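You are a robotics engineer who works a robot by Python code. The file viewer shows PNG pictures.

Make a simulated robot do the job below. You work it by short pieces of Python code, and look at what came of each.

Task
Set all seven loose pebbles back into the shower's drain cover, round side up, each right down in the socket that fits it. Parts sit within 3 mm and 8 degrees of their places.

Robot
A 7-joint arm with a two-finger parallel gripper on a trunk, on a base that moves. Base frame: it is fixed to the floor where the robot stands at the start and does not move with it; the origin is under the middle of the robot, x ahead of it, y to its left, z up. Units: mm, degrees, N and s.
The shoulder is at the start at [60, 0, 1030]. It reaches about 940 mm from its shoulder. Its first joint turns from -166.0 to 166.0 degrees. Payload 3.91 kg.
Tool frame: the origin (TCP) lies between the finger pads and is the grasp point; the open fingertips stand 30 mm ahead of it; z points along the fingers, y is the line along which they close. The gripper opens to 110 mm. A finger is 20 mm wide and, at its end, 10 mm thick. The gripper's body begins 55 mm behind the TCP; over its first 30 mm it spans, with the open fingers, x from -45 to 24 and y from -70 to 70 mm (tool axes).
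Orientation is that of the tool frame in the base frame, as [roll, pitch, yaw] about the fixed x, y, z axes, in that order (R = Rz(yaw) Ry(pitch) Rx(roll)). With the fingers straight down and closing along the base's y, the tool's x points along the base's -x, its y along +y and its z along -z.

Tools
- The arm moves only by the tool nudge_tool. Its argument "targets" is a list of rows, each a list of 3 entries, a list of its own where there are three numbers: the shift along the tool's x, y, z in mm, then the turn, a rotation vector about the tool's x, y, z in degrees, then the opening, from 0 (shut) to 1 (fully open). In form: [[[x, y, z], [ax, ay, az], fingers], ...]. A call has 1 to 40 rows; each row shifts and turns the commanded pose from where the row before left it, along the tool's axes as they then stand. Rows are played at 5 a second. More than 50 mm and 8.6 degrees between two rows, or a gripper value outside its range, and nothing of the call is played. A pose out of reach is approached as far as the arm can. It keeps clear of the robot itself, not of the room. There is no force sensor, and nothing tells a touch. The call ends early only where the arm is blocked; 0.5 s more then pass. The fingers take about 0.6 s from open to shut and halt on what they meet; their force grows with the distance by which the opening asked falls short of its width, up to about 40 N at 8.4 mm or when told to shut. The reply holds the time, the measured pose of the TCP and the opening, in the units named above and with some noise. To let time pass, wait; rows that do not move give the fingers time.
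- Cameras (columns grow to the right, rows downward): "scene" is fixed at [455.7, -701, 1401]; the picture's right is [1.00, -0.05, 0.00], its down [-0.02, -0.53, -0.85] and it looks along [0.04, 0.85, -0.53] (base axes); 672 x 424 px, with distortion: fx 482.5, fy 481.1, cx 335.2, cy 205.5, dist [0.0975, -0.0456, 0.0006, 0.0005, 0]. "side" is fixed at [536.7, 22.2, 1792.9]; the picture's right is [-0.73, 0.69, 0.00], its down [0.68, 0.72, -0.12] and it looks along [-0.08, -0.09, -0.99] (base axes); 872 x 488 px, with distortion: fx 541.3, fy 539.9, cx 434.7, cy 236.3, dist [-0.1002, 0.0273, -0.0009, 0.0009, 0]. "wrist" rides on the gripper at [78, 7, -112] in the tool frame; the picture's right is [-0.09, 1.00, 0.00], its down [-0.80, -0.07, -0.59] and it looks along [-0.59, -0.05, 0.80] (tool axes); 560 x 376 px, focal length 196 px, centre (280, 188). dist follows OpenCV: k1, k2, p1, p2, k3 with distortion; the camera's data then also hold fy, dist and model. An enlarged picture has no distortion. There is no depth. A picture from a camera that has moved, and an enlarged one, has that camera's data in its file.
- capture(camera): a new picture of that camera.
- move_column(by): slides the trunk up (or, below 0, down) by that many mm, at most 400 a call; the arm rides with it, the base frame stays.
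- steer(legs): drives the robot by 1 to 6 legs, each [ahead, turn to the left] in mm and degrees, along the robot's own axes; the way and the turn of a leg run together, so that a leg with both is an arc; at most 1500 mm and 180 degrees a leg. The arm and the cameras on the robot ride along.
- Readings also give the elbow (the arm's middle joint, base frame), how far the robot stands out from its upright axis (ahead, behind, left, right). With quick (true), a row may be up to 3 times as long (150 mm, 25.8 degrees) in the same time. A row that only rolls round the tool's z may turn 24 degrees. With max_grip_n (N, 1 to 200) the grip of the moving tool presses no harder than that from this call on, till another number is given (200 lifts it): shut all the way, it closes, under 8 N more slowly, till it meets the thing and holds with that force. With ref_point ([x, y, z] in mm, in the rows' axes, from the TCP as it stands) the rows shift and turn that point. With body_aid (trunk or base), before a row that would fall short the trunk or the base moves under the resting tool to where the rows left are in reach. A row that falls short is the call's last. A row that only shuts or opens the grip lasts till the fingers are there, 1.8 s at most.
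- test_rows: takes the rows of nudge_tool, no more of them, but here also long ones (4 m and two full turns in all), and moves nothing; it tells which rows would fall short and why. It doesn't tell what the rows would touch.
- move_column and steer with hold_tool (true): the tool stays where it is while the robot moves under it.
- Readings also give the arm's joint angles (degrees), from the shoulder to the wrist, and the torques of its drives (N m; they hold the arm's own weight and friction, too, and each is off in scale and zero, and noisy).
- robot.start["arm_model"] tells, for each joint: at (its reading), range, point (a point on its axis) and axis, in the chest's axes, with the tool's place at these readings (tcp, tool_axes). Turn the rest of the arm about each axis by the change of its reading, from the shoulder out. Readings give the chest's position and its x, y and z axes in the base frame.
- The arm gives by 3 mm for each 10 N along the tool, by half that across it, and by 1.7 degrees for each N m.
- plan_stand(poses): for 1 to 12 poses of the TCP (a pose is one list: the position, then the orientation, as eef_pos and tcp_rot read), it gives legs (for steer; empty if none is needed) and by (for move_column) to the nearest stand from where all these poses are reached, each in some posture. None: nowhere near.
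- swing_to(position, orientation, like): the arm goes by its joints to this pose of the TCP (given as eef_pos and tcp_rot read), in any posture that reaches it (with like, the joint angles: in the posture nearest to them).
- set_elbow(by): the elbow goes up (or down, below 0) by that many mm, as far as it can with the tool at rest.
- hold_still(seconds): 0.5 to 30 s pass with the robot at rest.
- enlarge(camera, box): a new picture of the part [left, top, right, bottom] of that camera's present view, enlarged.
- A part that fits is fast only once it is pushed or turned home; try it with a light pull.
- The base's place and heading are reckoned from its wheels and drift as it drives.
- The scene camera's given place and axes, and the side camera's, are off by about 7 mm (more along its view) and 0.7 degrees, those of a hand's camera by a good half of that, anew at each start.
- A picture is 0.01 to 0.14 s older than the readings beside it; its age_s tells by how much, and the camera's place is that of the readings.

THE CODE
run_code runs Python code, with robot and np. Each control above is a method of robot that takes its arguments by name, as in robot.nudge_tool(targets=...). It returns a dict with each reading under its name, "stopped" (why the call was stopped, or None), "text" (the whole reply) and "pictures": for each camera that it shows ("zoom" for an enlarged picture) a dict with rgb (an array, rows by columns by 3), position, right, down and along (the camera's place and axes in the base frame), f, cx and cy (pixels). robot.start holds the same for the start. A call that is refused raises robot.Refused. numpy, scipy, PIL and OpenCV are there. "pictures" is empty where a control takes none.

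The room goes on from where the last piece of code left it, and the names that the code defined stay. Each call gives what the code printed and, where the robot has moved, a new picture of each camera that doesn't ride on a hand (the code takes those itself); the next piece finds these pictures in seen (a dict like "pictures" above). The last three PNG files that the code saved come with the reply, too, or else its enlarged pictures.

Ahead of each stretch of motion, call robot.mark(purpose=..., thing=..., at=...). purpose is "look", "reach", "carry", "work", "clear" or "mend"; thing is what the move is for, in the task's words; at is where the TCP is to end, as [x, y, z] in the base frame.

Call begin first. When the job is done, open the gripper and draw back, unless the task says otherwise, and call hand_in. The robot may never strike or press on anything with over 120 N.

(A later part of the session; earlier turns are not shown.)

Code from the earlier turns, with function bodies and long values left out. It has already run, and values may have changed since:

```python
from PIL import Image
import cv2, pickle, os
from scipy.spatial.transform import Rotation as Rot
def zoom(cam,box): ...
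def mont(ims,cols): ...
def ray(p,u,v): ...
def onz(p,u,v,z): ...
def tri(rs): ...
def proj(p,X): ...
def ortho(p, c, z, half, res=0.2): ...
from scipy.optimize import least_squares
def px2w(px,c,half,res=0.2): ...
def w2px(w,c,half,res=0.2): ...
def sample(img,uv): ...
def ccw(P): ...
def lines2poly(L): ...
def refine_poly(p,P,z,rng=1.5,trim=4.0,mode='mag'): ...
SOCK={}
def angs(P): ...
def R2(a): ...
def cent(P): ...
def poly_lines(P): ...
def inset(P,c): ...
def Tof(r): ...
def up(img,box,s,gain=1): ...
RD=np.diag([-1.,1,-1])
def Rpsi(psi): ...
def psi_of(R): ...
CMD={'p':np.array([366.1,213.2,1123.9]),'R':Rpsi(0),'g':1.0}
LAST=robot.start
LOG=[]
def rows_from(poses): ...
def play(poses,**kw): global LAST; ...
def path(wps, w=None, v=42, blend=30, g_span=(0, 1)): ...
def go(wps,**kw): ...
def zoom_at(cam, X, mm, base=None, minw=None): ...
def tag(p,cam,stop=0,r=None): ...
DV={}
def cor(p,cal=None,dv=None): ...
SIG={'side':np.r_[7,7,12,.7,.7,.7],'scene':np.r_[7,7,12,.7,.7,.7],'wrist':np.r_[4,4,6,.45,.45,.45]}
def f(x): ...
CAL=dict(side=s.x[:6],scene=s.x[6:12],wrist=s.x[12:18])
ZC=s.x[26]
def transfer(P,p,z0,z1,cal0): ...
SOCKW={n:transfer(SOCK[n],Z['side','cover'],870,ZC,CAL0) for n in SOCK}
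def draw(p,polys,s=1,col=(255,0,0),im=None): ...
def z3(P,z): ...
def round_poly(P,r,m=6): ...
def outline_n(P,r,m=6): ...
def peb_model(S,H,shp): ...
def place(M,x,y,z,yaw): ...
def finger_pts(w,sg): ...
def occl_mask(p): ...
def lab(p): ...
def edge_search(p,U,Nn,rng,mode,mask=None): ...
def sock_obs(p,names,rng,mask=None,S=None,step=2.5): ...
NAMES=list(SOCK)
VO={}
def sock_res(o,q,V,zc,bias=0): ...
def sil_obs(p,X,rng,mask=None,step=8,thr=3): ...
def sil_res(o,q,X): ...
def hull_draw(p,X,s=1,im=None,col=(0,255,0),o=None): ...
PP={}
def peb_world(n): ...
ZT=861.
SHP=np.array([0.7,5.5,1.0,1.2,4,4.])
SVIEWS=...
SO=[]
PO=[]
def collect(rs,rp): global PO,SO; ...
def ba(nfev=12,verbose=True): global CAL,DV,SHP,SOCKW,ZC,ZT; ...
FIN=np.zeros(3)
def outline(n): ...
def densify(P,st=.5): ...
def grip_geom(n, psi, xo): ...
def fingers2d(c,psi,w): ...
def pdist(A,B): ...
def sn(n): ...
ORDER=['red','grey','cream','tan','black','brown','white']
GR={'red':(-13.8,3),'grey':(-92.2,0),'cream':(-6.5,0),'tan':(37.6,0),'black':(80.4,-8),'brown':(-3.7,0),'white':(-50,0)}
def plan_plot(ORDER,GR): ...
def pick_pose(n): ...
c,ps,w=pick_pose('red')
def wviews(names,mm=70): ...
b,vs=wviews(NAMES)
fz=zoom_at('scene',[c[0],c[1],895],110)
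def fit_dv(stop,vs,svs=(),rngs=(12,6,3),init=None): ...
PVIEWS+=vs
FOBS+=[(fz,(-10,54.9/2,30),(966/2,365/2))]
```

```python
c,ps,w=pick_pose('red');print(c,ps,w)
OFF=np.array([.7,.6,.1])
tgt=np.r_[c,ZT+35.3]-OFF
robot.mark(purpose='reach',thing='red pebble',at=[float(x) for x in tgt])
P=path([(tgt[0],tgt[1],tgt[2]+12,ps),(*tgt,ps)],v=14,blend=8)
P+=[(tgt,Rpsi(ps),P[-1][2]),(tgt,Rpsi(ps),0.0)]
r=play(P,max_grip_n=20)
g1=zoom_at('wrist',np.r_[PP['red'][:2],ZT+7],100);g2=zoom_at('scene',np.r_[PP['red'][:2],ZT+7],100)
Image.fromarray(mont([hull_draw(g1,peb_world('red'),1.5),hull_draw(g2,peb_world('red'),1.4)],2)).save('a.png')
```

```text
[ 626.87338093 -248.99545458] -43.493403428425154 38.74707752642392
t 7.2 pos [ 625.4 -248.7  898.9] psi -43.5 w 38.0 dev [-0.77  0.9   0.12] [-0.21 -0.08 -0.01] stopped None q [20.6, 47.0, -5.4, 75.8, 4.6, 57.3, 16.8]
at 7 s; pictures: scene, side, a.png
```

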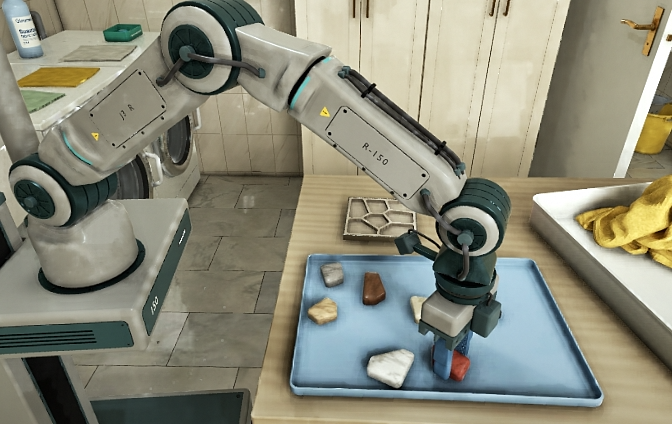

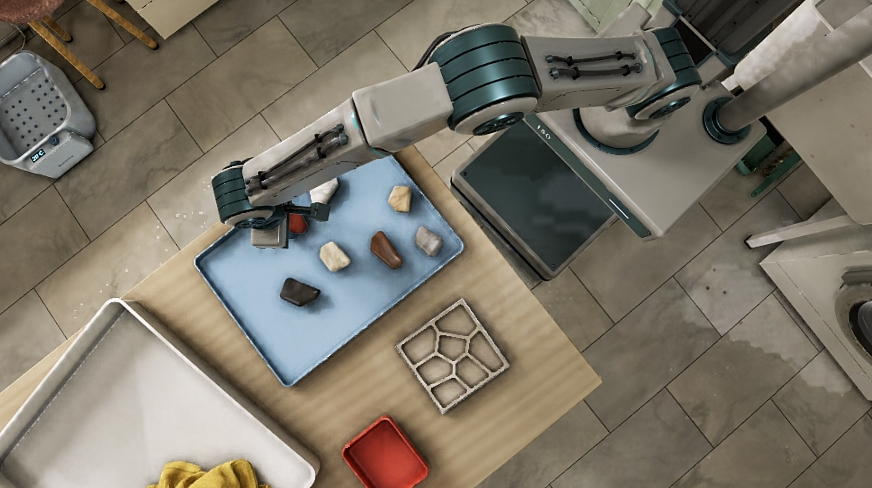

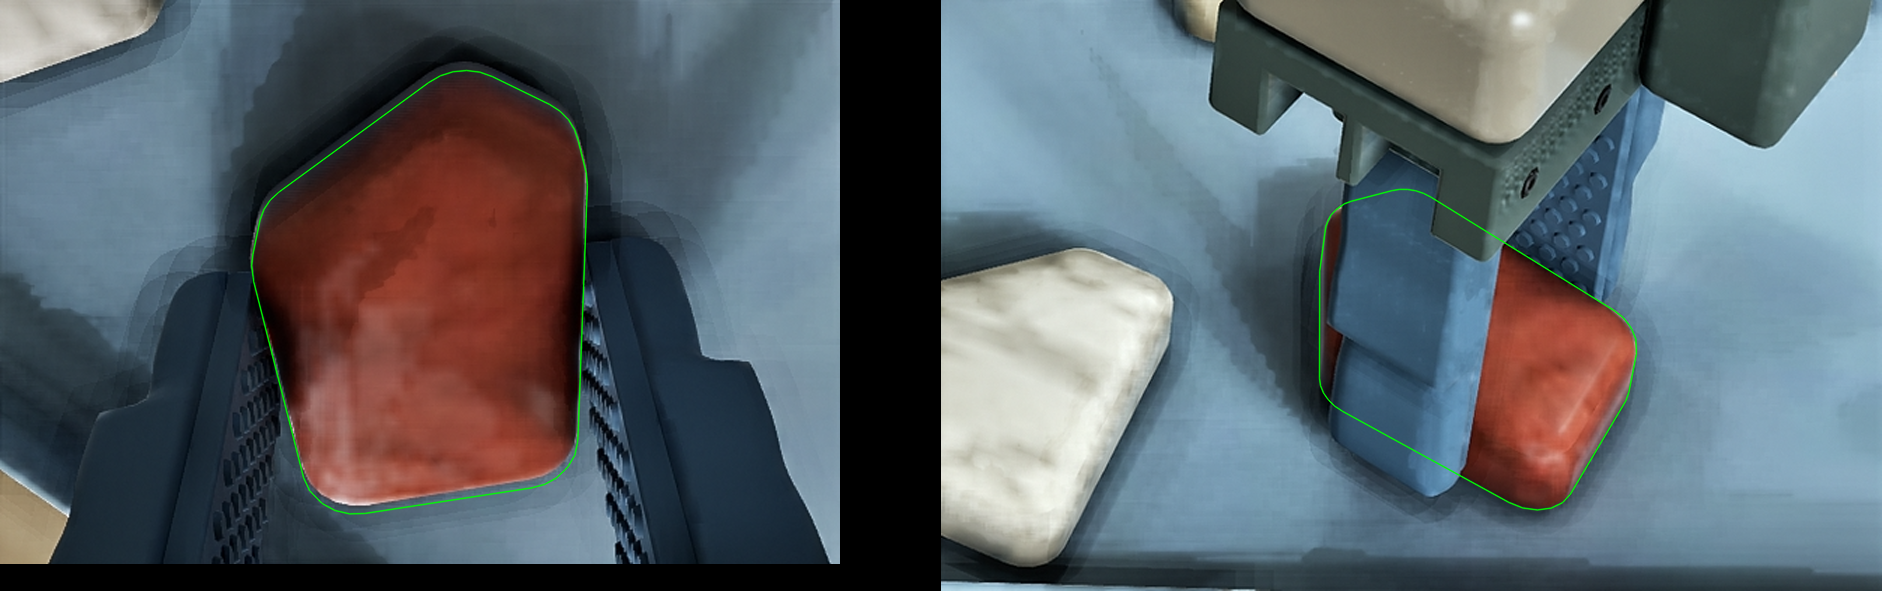

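```python
b,vs=wviews(['white','cream','black'])
print([n for p,n in vs])
fit_dv(3,vs+[(g1,'red')],rngs=(8,4,3))
fit_dv(3,vs,rngs=(4,3),init=DV[3])
PVIEWS+=vs
def true_tool(stop):
    p,R=(LOG[stop-1][2:] if stop else Tof(robot.start));d=DV.get(stop,np.zeros(6))
    return p+d[:3],Rot.from_rotvec(d[3:],degrees=True).as_matrix()@R
import inspect
src_prior=np.r_[.5,.5,.5,.15,.15,.15]
def ba(nfev=12,verbose=True):
    global CAL,DV,SOCKW,ZC,ZT,SHP
    stops=sorted({o['p']['stop'] for o in SO if o['p']['cam']=='wrist'}|{o['p']['stop'] for o,n in PO if o['p']['cam']=='wrist'})
    blocks=[('side',CAL['side']),('scene',CAL['scene']),('wrist',CAL['wrist']),('V',np.concatenate([SOCKW[n] for n in NAMES]).ravel()),('zc',[ZC]),('zt',[ZT]),('shp',SHP),('bias',[0,0.]),('fin',FIN),('co',CO)]+[(('p',n),PP[n]) for n in NAMES]+[(('d',s),DV.get(s,np.zeros(6))) for s in stops]
    sl={};k=0
    for nm,v in blocks:sl[nm]=slice(k,k+len(v));k+=len(v)
    x0=np.concatenate([np.array(v,float) for nm,v in blocks])
    def un(x):
        g=lambda nm:x[sl[nm]]
        return g,{c:g(c) for c in CAL},{s:g(('d',s)) for s in stops},g('V').reshape(-1,2)
    terms=[]
    def deps(p):return [p['cam']]+([('d',p['stop'])] if p['cam']=='wrist' and p['stop'] in stops else [])
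    def rob(r):return np.sign(r)*np.sqrt(np.log1p(r*r))
    def prior(x):
        g,cal,dv,V=un(x);ex=[]
        for s in stops:
            cp,cR,mp,mR=LOG[s-1] if s else (np.array([366.1,213.2,1123.9]),Rpsi(0),*Tof(robot.start))
            ep,eR=cmd2true(cp,cR,g('co'))
            ex.append(np.r_[mp+dv[s][:3]-ep,dv[s][3:]+Rot.from_matrix(mR@eR.T).as_rotvec(degrees=True)]/CSIG)
        return np.concatenate(ex+[g('co')/np.r_[.5,.5,.5,.15,.15,.15]]+[cal[c]/SIG[c] for c in cal]+[dv[s]/src_prior for s in stops]+[(g('shp')-[.7,5.5,1,1.2,4,4])/[.5,1,1,1,1.5,1.5],g('bias')/1,g('fin')/[1,.5,.7],np.array([g(('p',n))[3]-np.mean([g(('p',m))[3] for m in NAMES]) for n in NAMES])/.5])
    terms.append((prior,[nm for nm,v in blocks if nm not in('V',)]))
    for o in SO:
        def t(x,o=o):
            g,cal,dv,V=un(x);return rob(sock_res(o,cor(o['p'],cal,dv),V,g('zc')[0],g('bias')[0])/.7)*.5
        terms.append((t,deps(o['p'])+['V','zc','bias']))
    for o,n in PO:
        def t(x,o=o,n=n):
            g,cal,dv,V=un(x);pp=g(('p',n));X=place(peb_model(V[VO[n]:VO[n]+len(SOCK[n])],pp[3],g('shp')),pp[0],pp[1],g('zt')[0],pp[2])
            return rob((sil_res(o,cor(o['p'],cal,dv),X)-g('bias')[1])/1.0)*.4
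        terms.append((t,deps(o['p'])+[('V',n),'zt','shp','bias',('p',n)]))
    for p,X,uv in FOBS:
        def t(x,p=p,X=X,uv=uv):
            g,cal,dv,V=un(x);X=np.array(X,float);fi=g('fin');X=X+[np.sign(X[0])*fi[0],np.sign(X[1])*fi[1],fi[2]]
            return (proj(cor(p,cal,{}),p['tool'][0]+p['tool'][1]@X)[0]-uv)/(2. if p['cam']=='wrist' else 4.)
        terms.append((t,[p['cam'],'fin']))
    def cols(ds):
        out=[]
        for d in ds:
            if isinstance(d,tuple) and d[0]=='V':out+=list(range(sl['V'].start+2*VO[d[1]],sl['V'].start+2*(VO[d[1]]+len(SOCK[d[1]]))))
            else:out+=list(range(sl[d].start,sl[d].stop))
        return out
    F=lambda x:np.concatenate([t(x) for t,d in terms])
    def J(x):
        Js=[]
        for t,d in terms:
            r=t(x);Jt=np.zeros((len(r),len(x)))
            for c in cols(d):
                y=x.copy();y[c]+=1e-4;Jt[:,c]=(t(y)-r)/1e-4
            Js.append(Jt)
        return np.concatenate(Js)
    s=least_squares(F,x0,J,max_nfev=nfev,x_scale='jac')
    g,CAL,dv,V=un(s.x);DV.update(dv);ZC=g('zc')[0];ZT=g('zt')[0];SHP=g('shp');FIN[:]=g('fin');CO[:]=g('co')
    for n in NAMES:SOCKW[n]=V[VO[n]:VO[n]+len(SOCK[n])].copy();PP[n]=g(('p',n)).copy()
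    if verbose:
        sd=np.sqrt(np.diag(np.linalg.pinv(s.jac.T@s.jac)))
        for nm,v in blocks:
            if nm!='V':print(nm,g(nm).round(2),'+-',sd[sl[nm]].round(2))
        print('cover c',V.mean(0).round(2),'cost',s.cost)
        for st in stops:
            if st:
                tp,tR=true_tool(st);ep,eR=cmd2true(*LOG[st-1][:2]);print(st,'seen-cmd',(tp-ep).round(2),Rot.from_matrix(tR@eR.T).as_rotvec(degrees=True).round(2))
CO=np.zeros(6);CSIG=np.r_[.5,.5,.5,.15,.15,.15];PS=np.array([366.1,213.2,1123.9])
def cmd2true(p,R,co=None):
    co=CO if co is None else co;Q=Rot.from_rotvec(co[3:],degrees=True).as_matrix();return PS+Q@(p-PS)+co[:3],Q@R
collect(2.5,3);ba(25,1)
```

```text
['white', 'cream', 'black']
dv 3 [ 0.58 -0.56  0.64 -0.04 -0.06 -0.11] med 0.48
dv 3 [ 0.59 -0.66  0.48  0.1  -0.   -0.1 ] med 0.5
side [-3.99  0.42 -2.07  0.03  0.36 -0.43] +- [2.7  2.52 1.15 0.16 0.16 0.07]
scene [ 3.85 -1.91  9.76  0.17 -0.79  0.2 ] +- [0.92 1.01 0.89 0.05 0.06 0.05]
wrist [-1.08 -3.83 -6.01 -0.01 -0.07  0.11] +- [0.3  0.52 0.81 0.09 0.07 0.08]
zc [873.53] +- [0.91]
zt [863.45] +- [1.06]
shp [0.89 6.95 1.35 1.33 4.19 4.08] +- [0.12 0.19 0.64 0.53 0.92 0.6 ]
bias [-0.09 -0.55] +- [0.12 0.41]
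fin [-0.32  0.55  0.  ] +- [0.2  0.25 0.69]
co [-0.12  0.3  -0.02 -0.03  0.    0.  ] +- [0.34 0.31 0.34 0.06 0.07 0.06]
('p', 'grey') [472.85 -59.04 110.97  14.58] +- [0.35 0.33 0.37 0.7 ]
('p', 'red') [ 624.76 -246.44  -29.67   14.42] +- [0.41 0.4  0.35 0.7 ]
('p', 'black') [ 695.3  -145.21  -56.95   14.37] +- [0.44 0.4  0.24 0.69]
('p', 'cream') [ 609.75 -149.46   -7.69   14.46] +- [0.38 0.35 0.37 0.7 ]
('p', 'tan') [ 456.99 -146.05  -86.32   14.83] +- [0.34 0.34 0.58 0.7 ]
('p', 'brown') [537.33 -97.16  -0.14  14.4 ] +- [0.36 0.34 0.25 0.71]
('p', 'white') [ 545.69 -252.96   67.17   14.65] +- [0.38 0.37 0.22 0.68]
('d', 0) [ 0.06 -0.2   0.16 -0.11 -0.07 -0.02] +- [0.35 0.36 0.37 0.09 0.09 0.08]
('d', 1) [ 0.06  0.9  -0.12 -0.02  0.04  0.27] +- [0.29 0.31 0.29 0.07 0.09 0.07]
('d', 2) [-0.64 -0.48 -0.09  0.05  0.04 -0.04] +- [0.31 0.29 0.29 0.09 0.09 0.07]
('d', 3) [ 0.23 -0.66  0.26  0.08  0.04 -0.03] +- [0.31 0.3  0.29 0.1  0.09 0.07]
cover c [575.28 111.63] cost 83.87853717275328
1 seen-cmd [-0.02  0.36 -0.07] [0.21 0.01 0.27]
2 seen-cmd [ 0.36  0.09 -0.11] [-0.14 -0.04 -0.19]
3 seen-cmd [-0.43  0.04  0.17] [-0.1  -0.04 -0.04]
at 7 s; pictures: 072_zoom.png, 073_zoom.png, 074_zoom.png
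```

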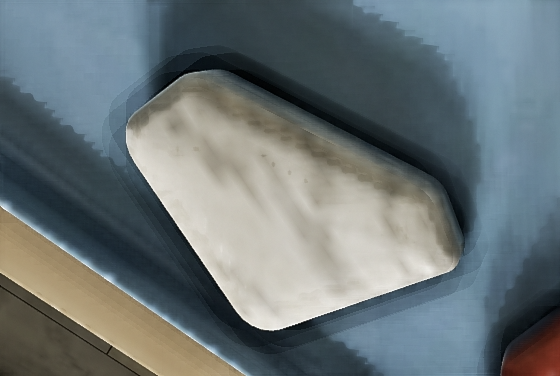

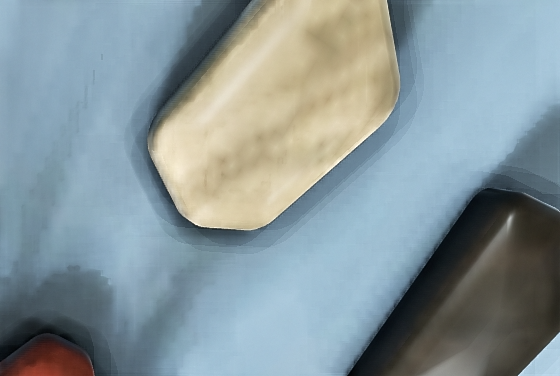

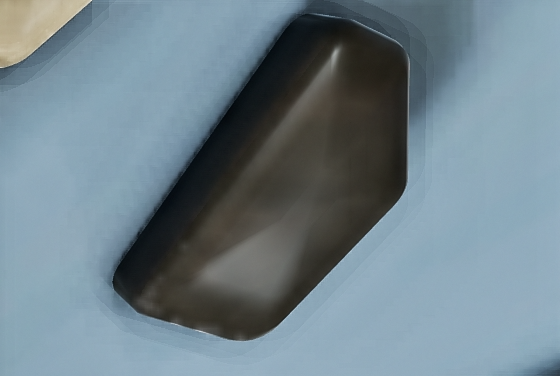

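```python
allw=[p for p,n in PVIEWS if p['cam']=='wrist']
HE_R=Rot.from_matrix([p['tool'][1].T@np.array([p['right'],p['down'],p['along']]).T for p in allw]).mean().as_matrix()
HE_t=np.mean([p['tool'][1].T@(p['position']-p['tool'][0]) for p in allw],0)
def tool_of(p,dv=None):
    q=cor(p,{'wrist':np.zeros(6)},dv);R=np.array([q['right'],q['down'],q['along']]).T@HE_R.T;return q['position']-R@HE_t,R
def Rz(a):return Rot.from_euler('z',a,degrees=True).as_matrix()
def model(n):return peb_model(SOCKW[n],PP[n][3],SHP)
HAND={}
def hand_pts(n,p,h=None):
    t,R=tool_of(p);ht,hR=h or HAND[n];return (model(n)@hR.T+ht)@R.T+t
def fit_hand(n,p,rngs=(10,5,3),sig=(3,3,.25,.4,.4,5),extra=(),tool=None):
    t,R=tool_of(p);M=model(n);h0=HAND[n];x=np.zeros(6)
    def H(x):return h0[0]+x[:3],Rot.from_rotvec(x[3:],degrees=True).as_matrix()@h0[1]
    def X(x):ht,hR=H(x);return (M@hR.T+ht)@R.T+t
    for rng in rngs:
        os_=[sil_obs(v,X(x),rng,hand_mask(v),step=5) for v in [p]+list(extra)]
        s=least_squares(lambda x:np.concatenate([(sil_res(o,cor(o['p']),X(x))+.5)*.5 for o in os_]+[x/sig]),x,loss='cauchy',f_scale=max(.6,rng/6));x=s.x
    HAND[n]=H(x);print('hand',n,'change',x.round(2),'pos',HAND[n][0].round(2),'tilt',np.degrees(HAND[n][1][:2,2]).round(2),'n',[len(o['E']) for o in os_],'med',np.median(np.abs(s.fun)).round(2))
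    return os_
def hand_mask(p):
    if p['cam']=='wrist':return None
    H,W=p['rgb'].shape[:2];m=np.zeros((H,W),np.uint8);q=cor(p);t,R=p['tool']
    near=min((1,-1),key=lambda s:np.linalg.norm(t+R[:,1]*s*30-q['position']))
    for P in(finger_pts(p['width'],near),np.array([(x,y,z) for x in(-50,30) for y in(-80,80) for z in(-45,-300)],float)):
        cv2.fillConvexPoly(m,cv2.convexHull(np.clip(proj(q,P@R.T+t),-1e5,1e5).astype(np.int32)),1)
    return m
def init_hand(n,p):
    t,R=tool_of(p);HAND[n]=(R.T@(np.r_[PP[n][:2],ZT]-t),R.T@Rz(PP[n][2]))
def place_pose(n,zb):
    # vertical tool pose that puts the pebble's bottom centre over its socket at height zb
    ht,hR=HAND[n];A=RD@hR;psi=-np.degrees(np.arctan2(A[1,0]-A[0,1],A[0,0]+A[1,1]))
    return np.r_[cent(SOCKW[n]),zb]-Rpsi(psi)@ht,psi
init_hand('red',g1);os_=fit_hand('red',g1)
Image.fromarray(hull_draw(g1,hand_pts('red',g1),2,o=os_[0])).save('a.png')
t,ps2=place_pose('red',ZC+6);print(t,ps2)
robot.mark(purpose='carry',thing='red pebble',at=[float(x) for x in place_pose('red',ZC-4.5)[0]])
p=CMD['p'];ps=psi_of(CMD['R'])
go([(p[0],p[1],950,ps),(t[0],t[1],950,ps2),(*t,ps2)],blend=35,v=38)
def look_place(n):
    b=robot.capture(camera='wrist')['pictures']['wrist'];X=np.r_[cent(SOCKW[n]),ZC+8]
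    return zoom_at('wrist',X,115,b),zoom_at('wrist',[577,111,ZC],260,b),zoom_at('scene',X,100)
h1,h2,h3=look_place('red')
def show(n,vs,ss=(1.6,1.6,1.33),w=None):
    X=hand_pts(n,w or vs[0]);Image.fromarray(mont([hull_draw(v,X,s,draw(v,[z3(P,ZC) for P in SOCKW.values()],s)) for v,s in zip(vs,ss)],2)).save('b.png')
show('red',[h1,h2,h3])
```

```text
hand red change [ 0.19  0.02 -0.07  0.11  0.3   0.13] pos [ 2.77  1.47 36.08] tilt [-0.36  0.09] n [168] med 0.13
[615.56776301 105.79772888 915.6117295 ] -13.811584559711148
t 11.0 pos [614.7 106.  916. ] psi -13.6 w 8.0 dev [-0.87  0.2   0.39] [-0.17  0.14  0.21] stopped None q [-8.9, 38.5, 2.7, 89.2, -2.2, 52.5, 26.1]
at 11 s; pictures: scene, side, a.png, b.png
```

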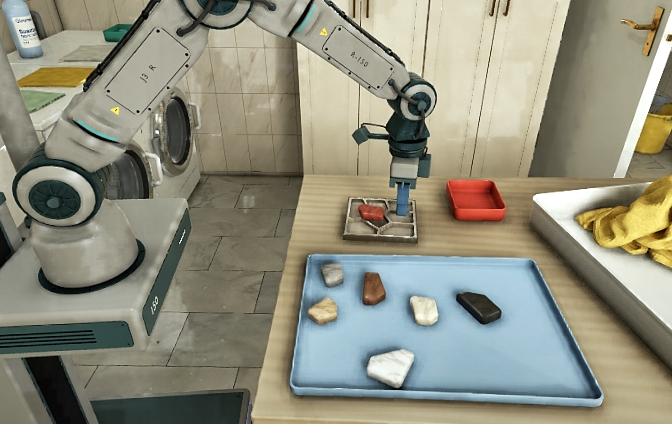

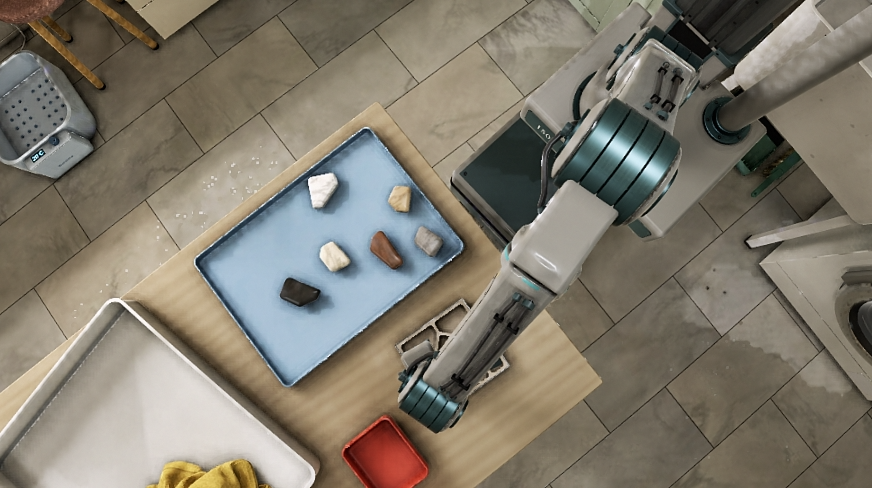

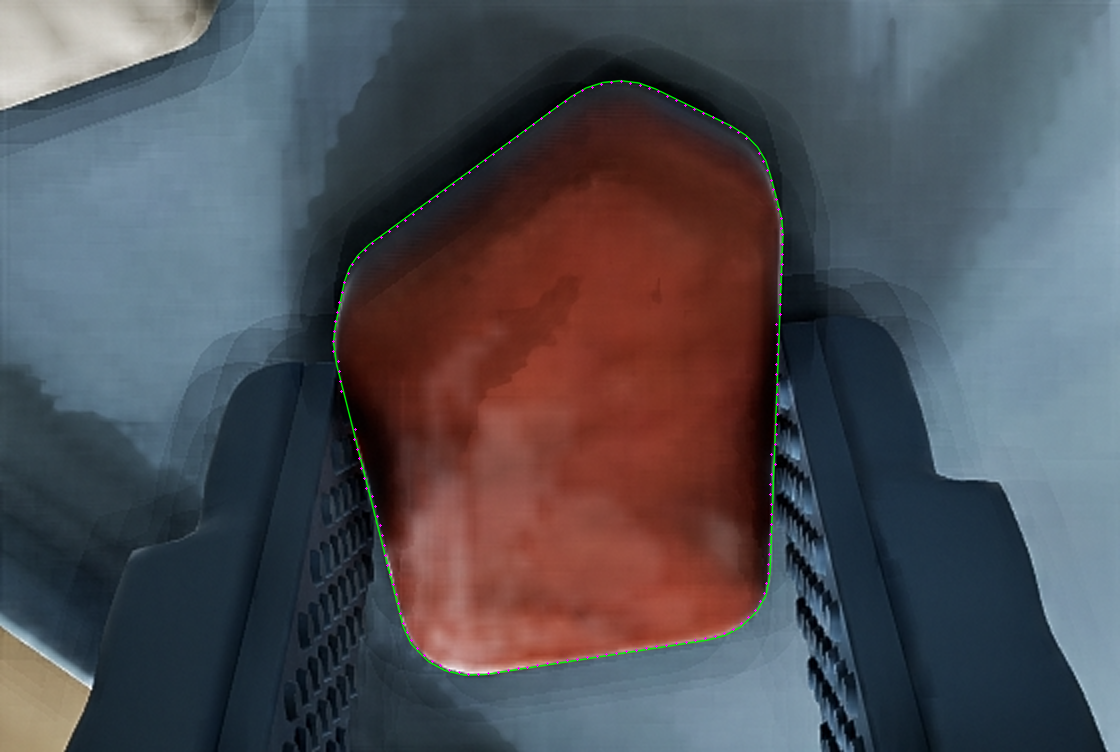

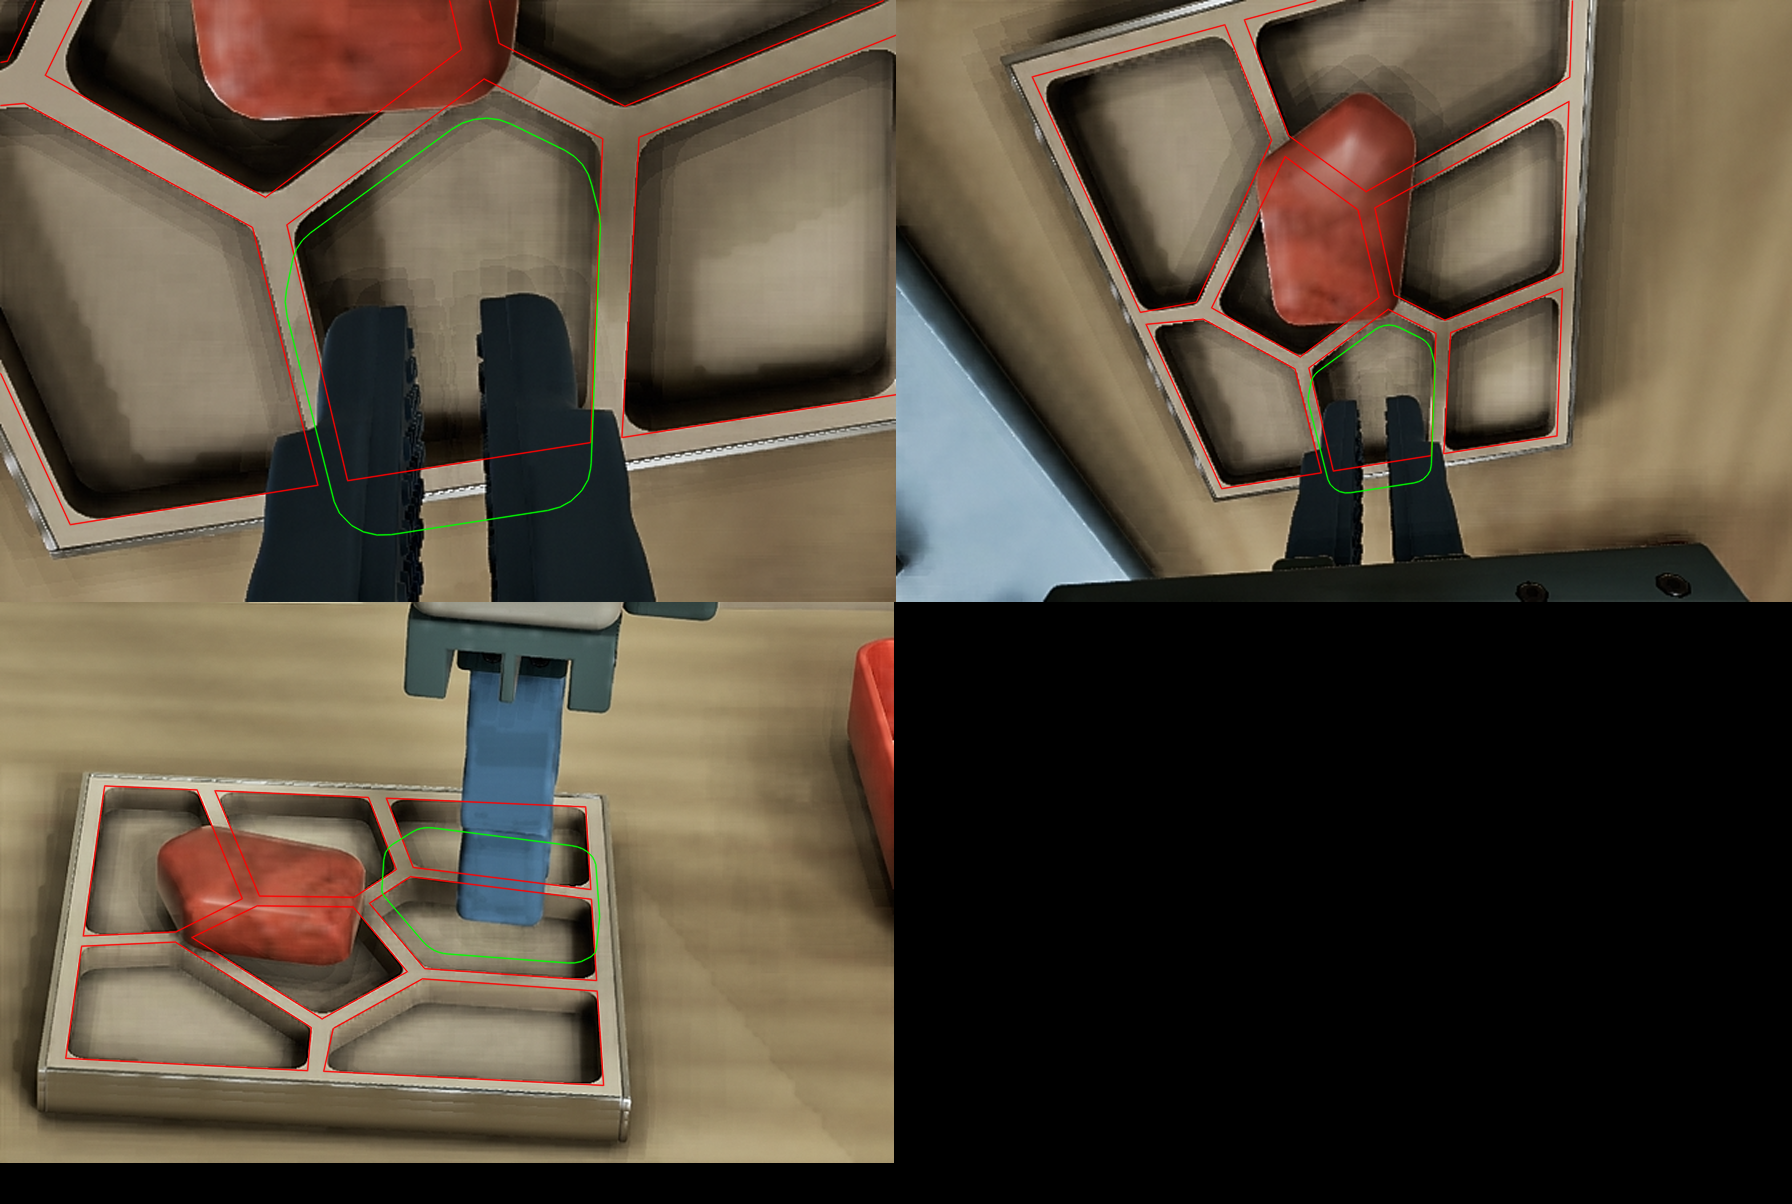

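```python
print(LAST['text'])
r=robot.capture(camera='wrist');print(r['text'])
b=r['pictures']['wrist']
k1=zoom_at('wrist',[562,118,880],130,b);k2=zoom_at('wrist',[577,111,ZC],300,b);k3=zoom_at('scene',[570,115,875],100);k4=zoom_at('wrist',[615,106,885],60,b)
Image.fromarray(mont([cv2.resize(k['rgb'],None,fx=s,fy=s,interpolation=cv2.INTER_CUBIC) for k,s in((k1,1.6),(k2,1.6),(k3,1.33),(k4,1.6))],2)).save('a.png')
```

```text
clock: 11.0
eef_pos: [614.7, 106.0, 916.0]
tcp_rot: [-179.8, -0.1, 166.4]
width: 8.0
joint angles: [-8.9, 38.5, 2.7, 89.2, -2.2, 52.5, 26.1]
joint torques: [0.06, -22.35, 1.1, -6.26, 0.1, -0.18, 0.11]
elbow: [321.9, 44.5, 1304.8]
joints allow a turn about the tool's z of: [190.0, -240.0]
trunk travel left (down, up): [-475.0, 135.0]
robot x, y, heading: [-2.0, -0.3, -0.1]
stands out: [668.0, 250.0, 258.0, 258.0]
chest position: [0.1, -0.6, 1029.9]
chest axes: [[1.0, -0.0001, -0.0001], [0.0001, 1.0, -0.0001], [0.0001, 0.0001, 1.0]]
taken
at 11 s; pictures: a.png
```

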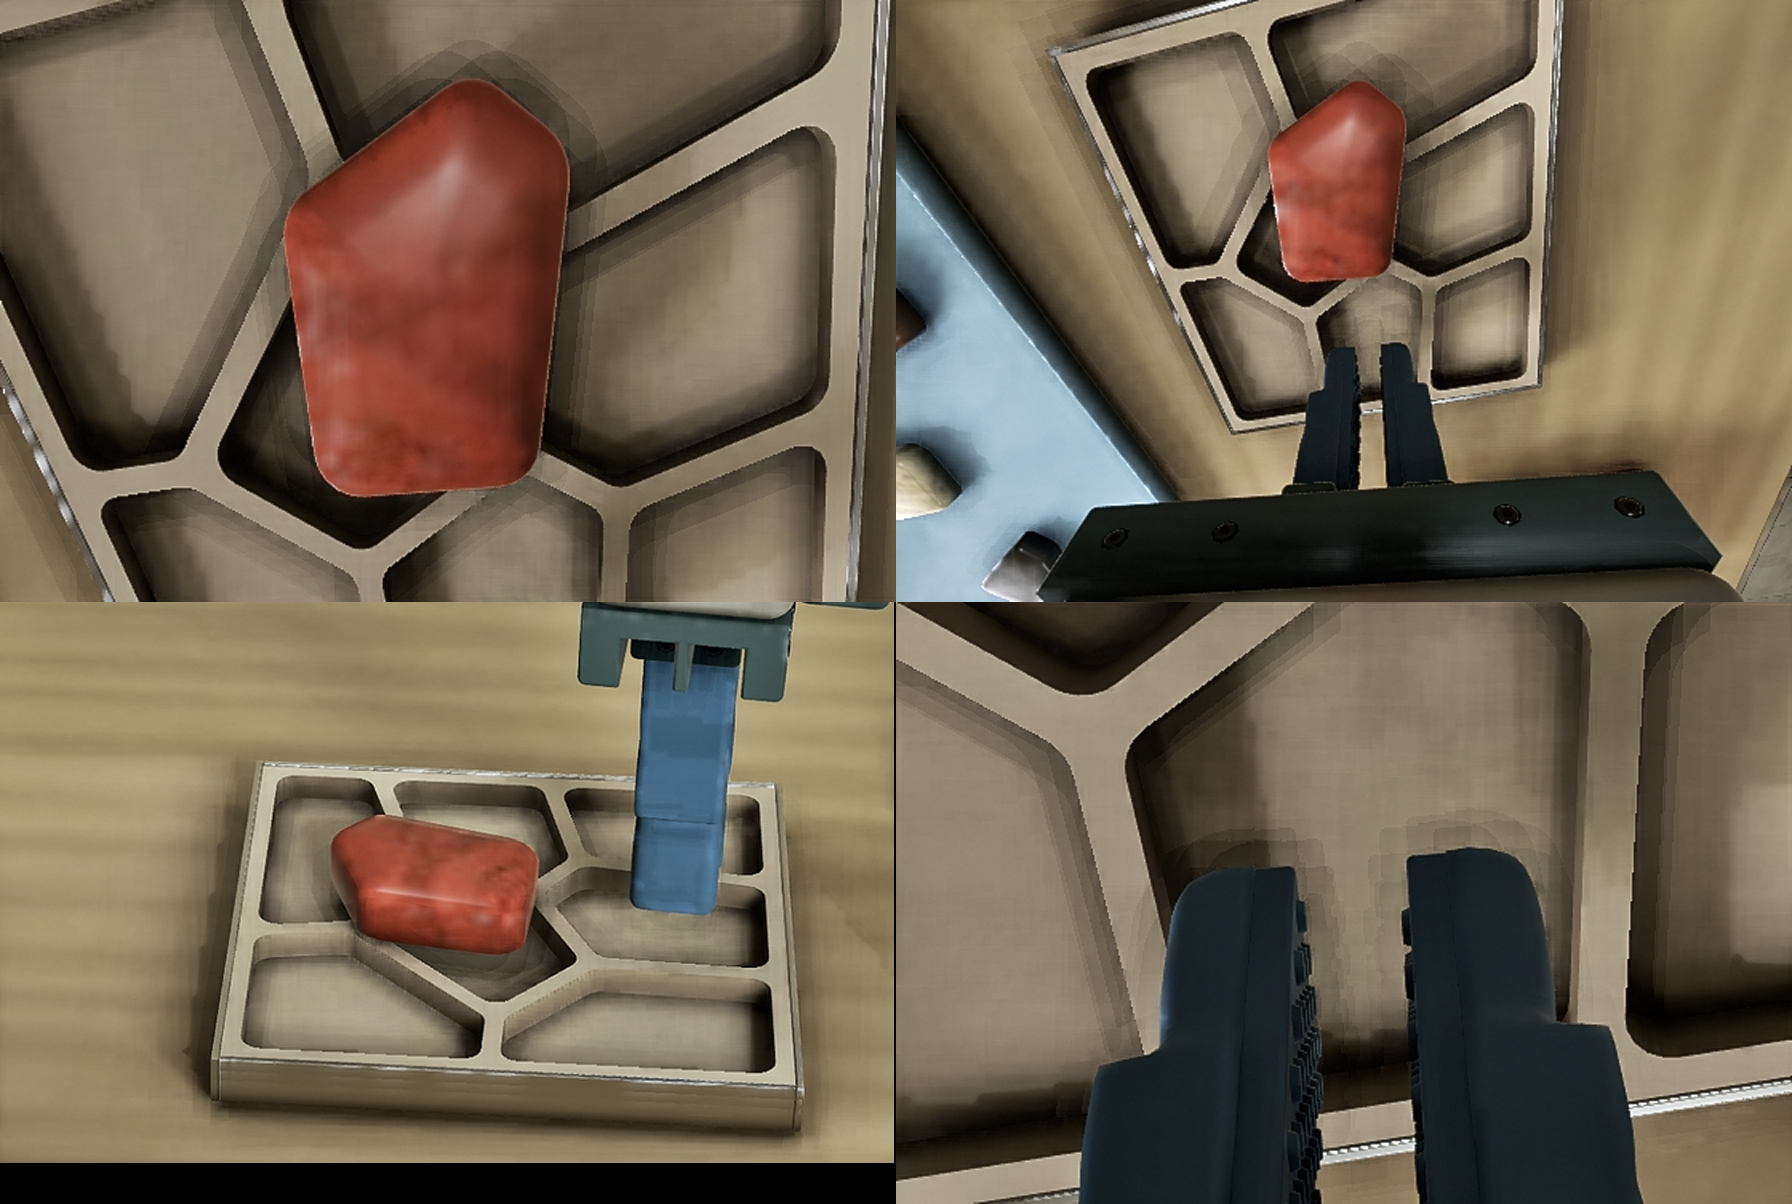

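```python
def rest(s=.5):
    global LAST
    r=robot.hold_still(seconds=s);LAST=r;p,R=Tof(r);LOG.append((CMD['p'].copy(),CMD['R'].copy(),p,R));print(r['clock'],p,r['tcp_rot'],r['width']);return r
rest()
b=robot.capture(camera='wrist')['pictures']['wrist']
m1=zoom_at('wrist',[562,118,880],130,b);m2=zoom_at('wrist',[577,111,ZC],260,b);m3=zoom_at('scene',[570,115,875],100)
Image.fromarray(mont([draw(k,[z3(P,ZC) for P in SOCKW.values()],s) for k,s in((m1,1.6),(m2,1.6))]+[up(m3['rgb'],(150,110,500,340),2.6)],2)).save('a.png')
```

```text
11.6 [614.9 106.2 915.9] [-179.8, -0.1, 166.4] 0.3
at 12 s; pictures: scene, side, a.png
```

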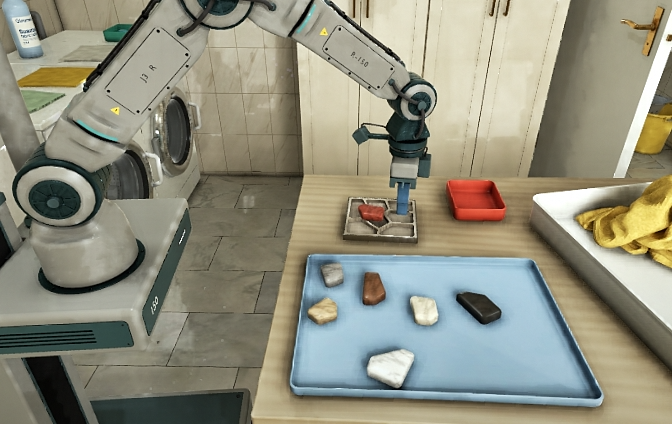

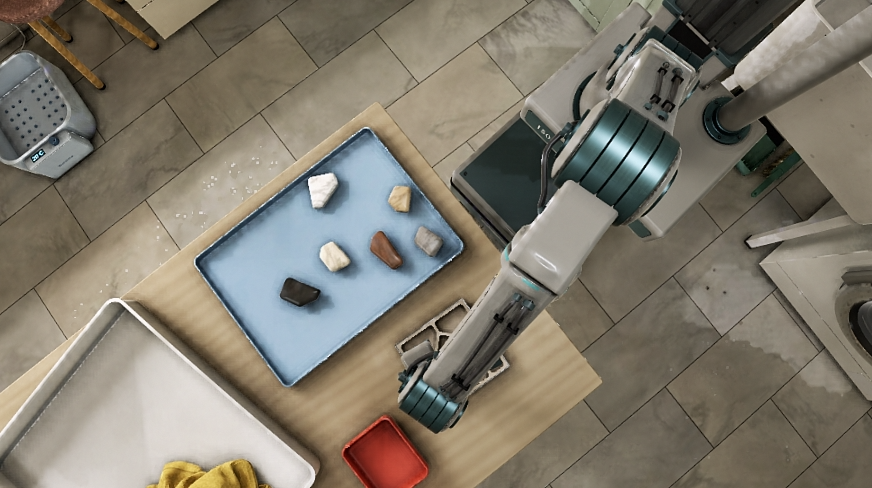

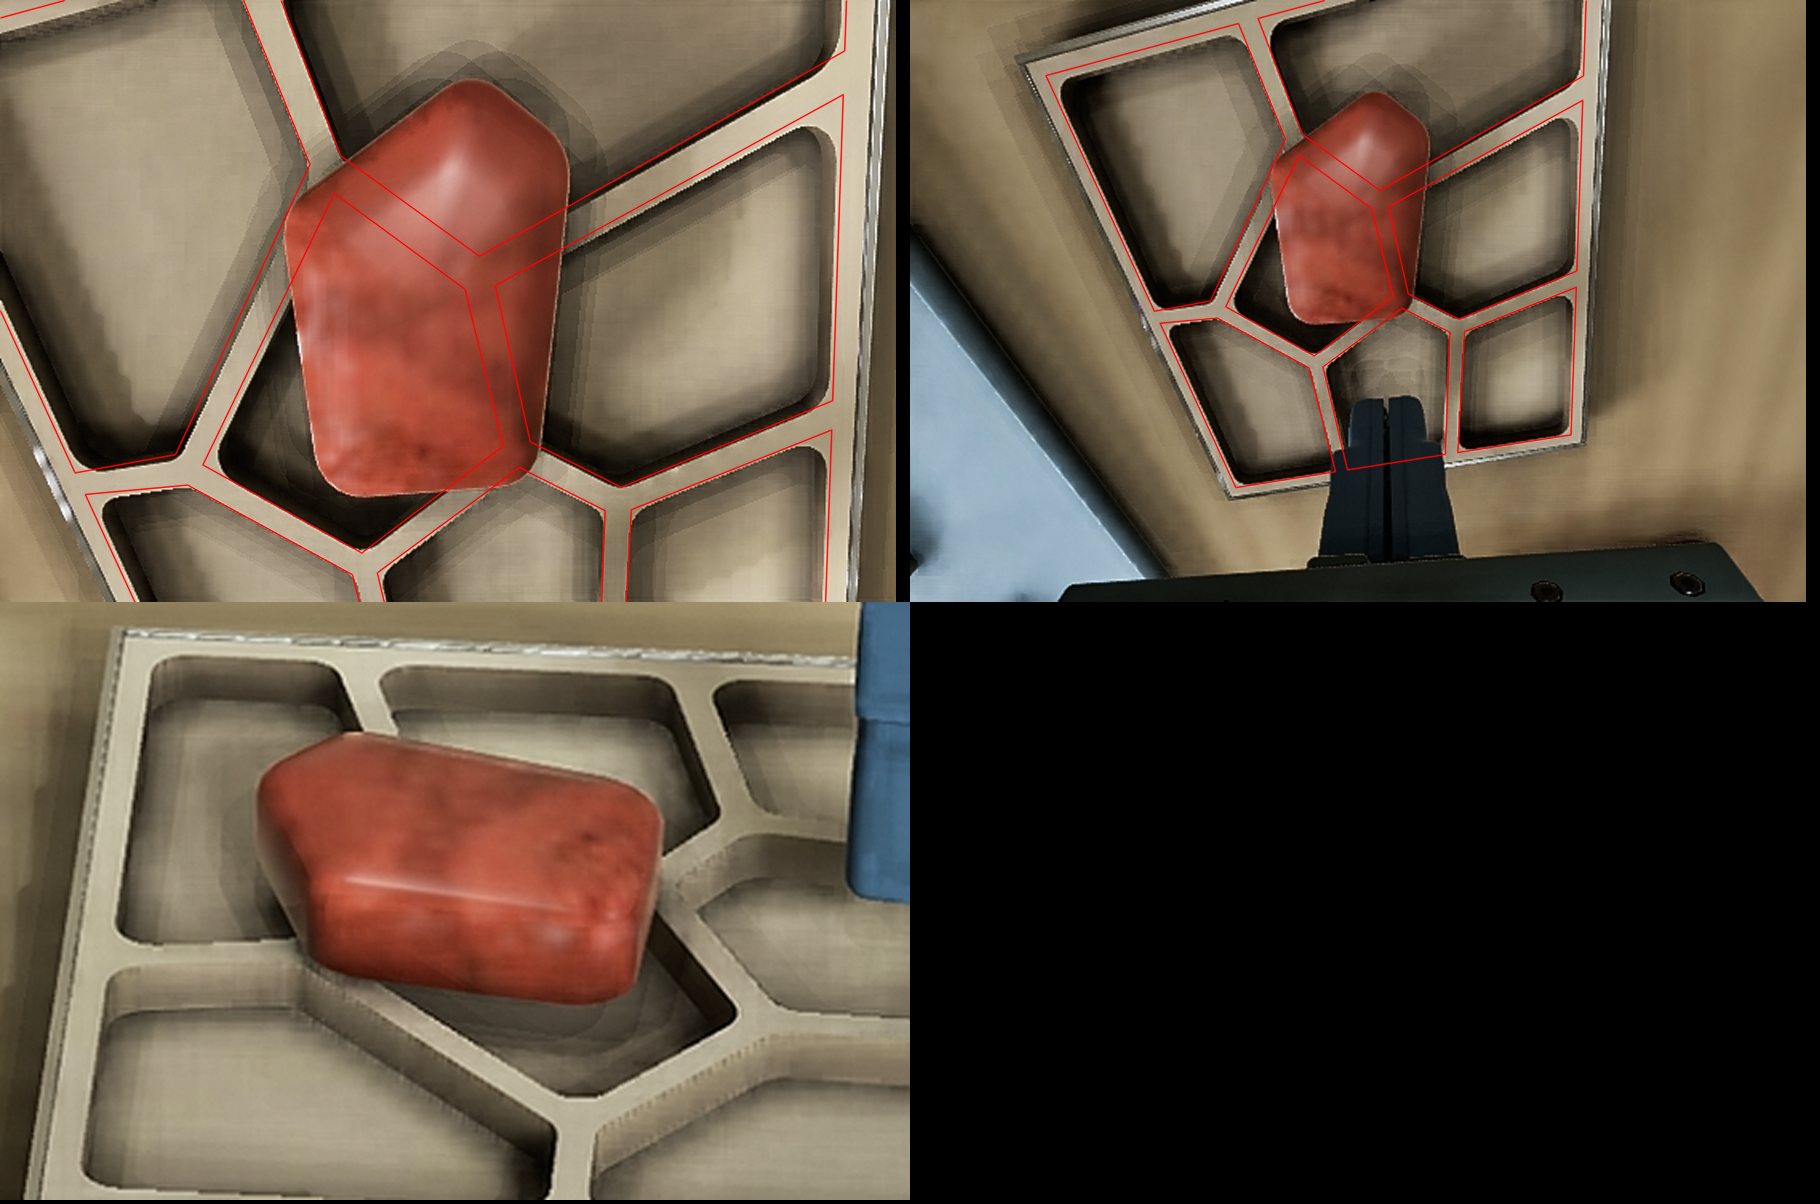

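```python
def poly_mask(p,X,grow=4):
    m=np.zeros(p['rgb'].shape[:2],np.uint8);cv2.fillConvexPoly(m,cv2.convexHull(proj(cor(p),X).astype(np.int32)),1);return cv2.dilate(m,np.ones((2*grow+1,)*2,np.uint8))
OCC={}
_occl=occl_mask
def occl_mask(p):
    m=_occl(p)
    for X in OCC.get(p['stop'],[]):m|=poly_mask(p,X,8)
    return m
Xr=place(model('red'),558,115,ZC,3)
OCC[5]=[place(peb_model(SOCKW['red']*1.1,19,SHP),558,115,ZC,3)]
fit_dv(5,[],[(m1,NAMES),(m2,NAMES)],rngs=(5,3))
def free_fit(n,views,x0,rngs=(15,8,4,3),sig=(5,5,5,10,10,10,3),masks=None):
    x=np.array(x0,float)
    def X(x):return peb_model(SOCKW[n],x[6],SHP)@Rot.from_euler('xyz',x[3:6],degrees=True).as_matrix().T+x[:3]
    for rng in rngs:
        os_=[sil_obs(v,X(x),rng,_occl(v),step=5) for v in views]
        s=least_squares(lambda y:np.concatenate([(sil_res(o,cor(o['p']),X(y))+.5)*.5 for o in os_]+[(y-x0)/sig]),x,loss='cauchy',f_scale=max(.6,rng/6));x=s.x
    print(n,x.round(2),'med',np.median(np.abs(s.fun)).round(2));return x,X(x),os_
c1=onz(cor(m1),265,195,ZC+12);print(c1)
xr,Xr,os_=free_fit('red',[m1,m2,m3],np.array([c1[0],c1[1],ZC,0,0,3,15]))
Image.fromarray(mont([hull_draw(m1,Xr,1.8,o=os_[0]),hull_draw(m3,Xr,3,o=os_[2])[330:1000,500:1500]],2)).save('a.png')
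```

```text
dv 5 [-1.27  0.35  2.04 -0.18 -0.19 -0.07] med 0.14
[554.35187167 115.70691663 885.52795144]
red [556.22 115.4  873.09  -1.46   0.11  -6.98  15.49] med 0.13
at 12 s; pictures: none, as the robot has not moved
```

```python
OCC[5]=[Xr];OCC[4]=[Xr]
DV[4]=DV[5].copy();fit_dv(4,[],[(h1,NAMES),(h2,NAMES),(k1,NAMES),(k4,NAMES)],rngs=(4,3),init=DV[5])
SVIEWS+=[(m1,NAMES),(m2,NAMES),(h1,NAMES),(k4,NAMES)]
collect(2.5,3);ba(30,0);collect(2.5,3);ba(20,1)
xr,Xr,os_=free_fit('red',[m1,m2,m3],xr,rngs=(8,4,3))
Image.fromarray(mont([hull_draw(m1,Xr,1.8,o=os_[0]),hull_draw(m3,Xr,3,o=os_[2])[330:1000,500:1500]],2)).save('a2.png')
```

```text
dv 4 [-1.12  0.21  1.72 -0.07 -0.04 -0.11] med 0.24
side [-4.66  2.43 -2.71  0.13  0.4  -0.35] +- [2.68 2.46 1.09 0.15 0.16 0.06]
scene [ 2.88 -2.6   9.27  0.09 -0.7   0.22] +- [0.87 0.99 0.86 0.04 0.06 0.05]
wrist [-0.78 -3.82 -6.27 -0.03 -0.15  0.13] +- [0.28 0.51 0.81 0.08 0.07 0.07]
zc [872.68] +- [0.9]
zt [863.04] +- [1.03]
shp [0.86 6.98 1.17 1.25 4.04 3.91] +- [0.11 0.19 0.55 0.5  0.93 0.6 ]
bias [-0.1  -0.65] +- [0.09 0.42]
fin [-0.29  0.63  0.03] +- [0.2  0.25 0.69]
co [-0.32  0.23  0.22 -0.02  0.04  0.04] +- [0.3  0.29 0.3  0.05 0.06 0.05]
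('p', 'grey') [473.07 -58.95 110.97  14.3 ] +- [0.33 0.3  0.35 0.67]
('p', 'red') [ 624.94 -246.69  -29.67   14.28] +- [0.39 0.38 0.33 0.67]
('p', 'black') [ 695.64 -145.35  -56.9    14.16] +- [0.42 0.37 0.23 0.67]
('p', 'cream') [ 610.02 -149.54   -7.7    14.21] +- [0.37 0.33 0.35 0.68]
('p', 'tan') [ 457.08 -146.03  -86.38   14.6 ] +- [0.33 0.32 0.55 0.67]
('p', 'brown') [537.58 -97.16  -0.13  14.15] +- [0.34 0.31 0.25 0.68]
('p', 'white') [ 545.72 -253.13   67.17   14.52] +- [0.37 0.36 0.2  0.65]
('d', 0) [ 0.2  -0.1   0.14  0.01 -0.04  0.01] +- [0.33 0.34 0.36 0.08 0.08 0.07]
('d', 1) [ 0.54  1.14 -0.7   0.01  0.07  0.27] +- [0.24 0.25 0.25 0.07 0.08 0.06]
('d', 2) [-0.55 -0.69 -0.44  0.02  0.04 -0.04] +- [0.3  0.27 0.27 0.09 0.09 0.06]
('d', 3) [ 0.33 -0.89 -0.15  0.05  0.04 -0.03] +- [0.29 0.27 0.27 0.1  0.09 0.06]
('d', 4) [-0.36  0.14  0.5   0.03 -0.04 -0.07] +- [0.24 0.24 0.25 0.09 0.1  0.07]
('d', 5) [-0.44  0.19  0.84  0.05  0.   -0.08] +- [0.23 0.24 0.25 0.09 0.1  0.06]
cover c [575.9  111.83] cost 108.56906331026948
1 seen-cmd [ 0.66  0.55 -0.76] [0.22 0.01 0.23]
2 seen-cmd [ 0.5  -0.26 -0.42] [-0.18 -0.07 -0.22]
3 seen-cmd [-0.27 -0.33 -0.2 ] [-0.15 -0.08 -0.07]
4 seen-cmd [-0.83  0.02  0.82] [-0.12  0.06  0.1 ]
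5 seen-cmd [-0.71  0.26  1.06] [-0.1  0.1  0.1]
red [556.93 115.65 872.57  -0.82   0.08  -6.96  14.89] med 0.14
at 12 s; pictures: none, as the robot has not moved
```

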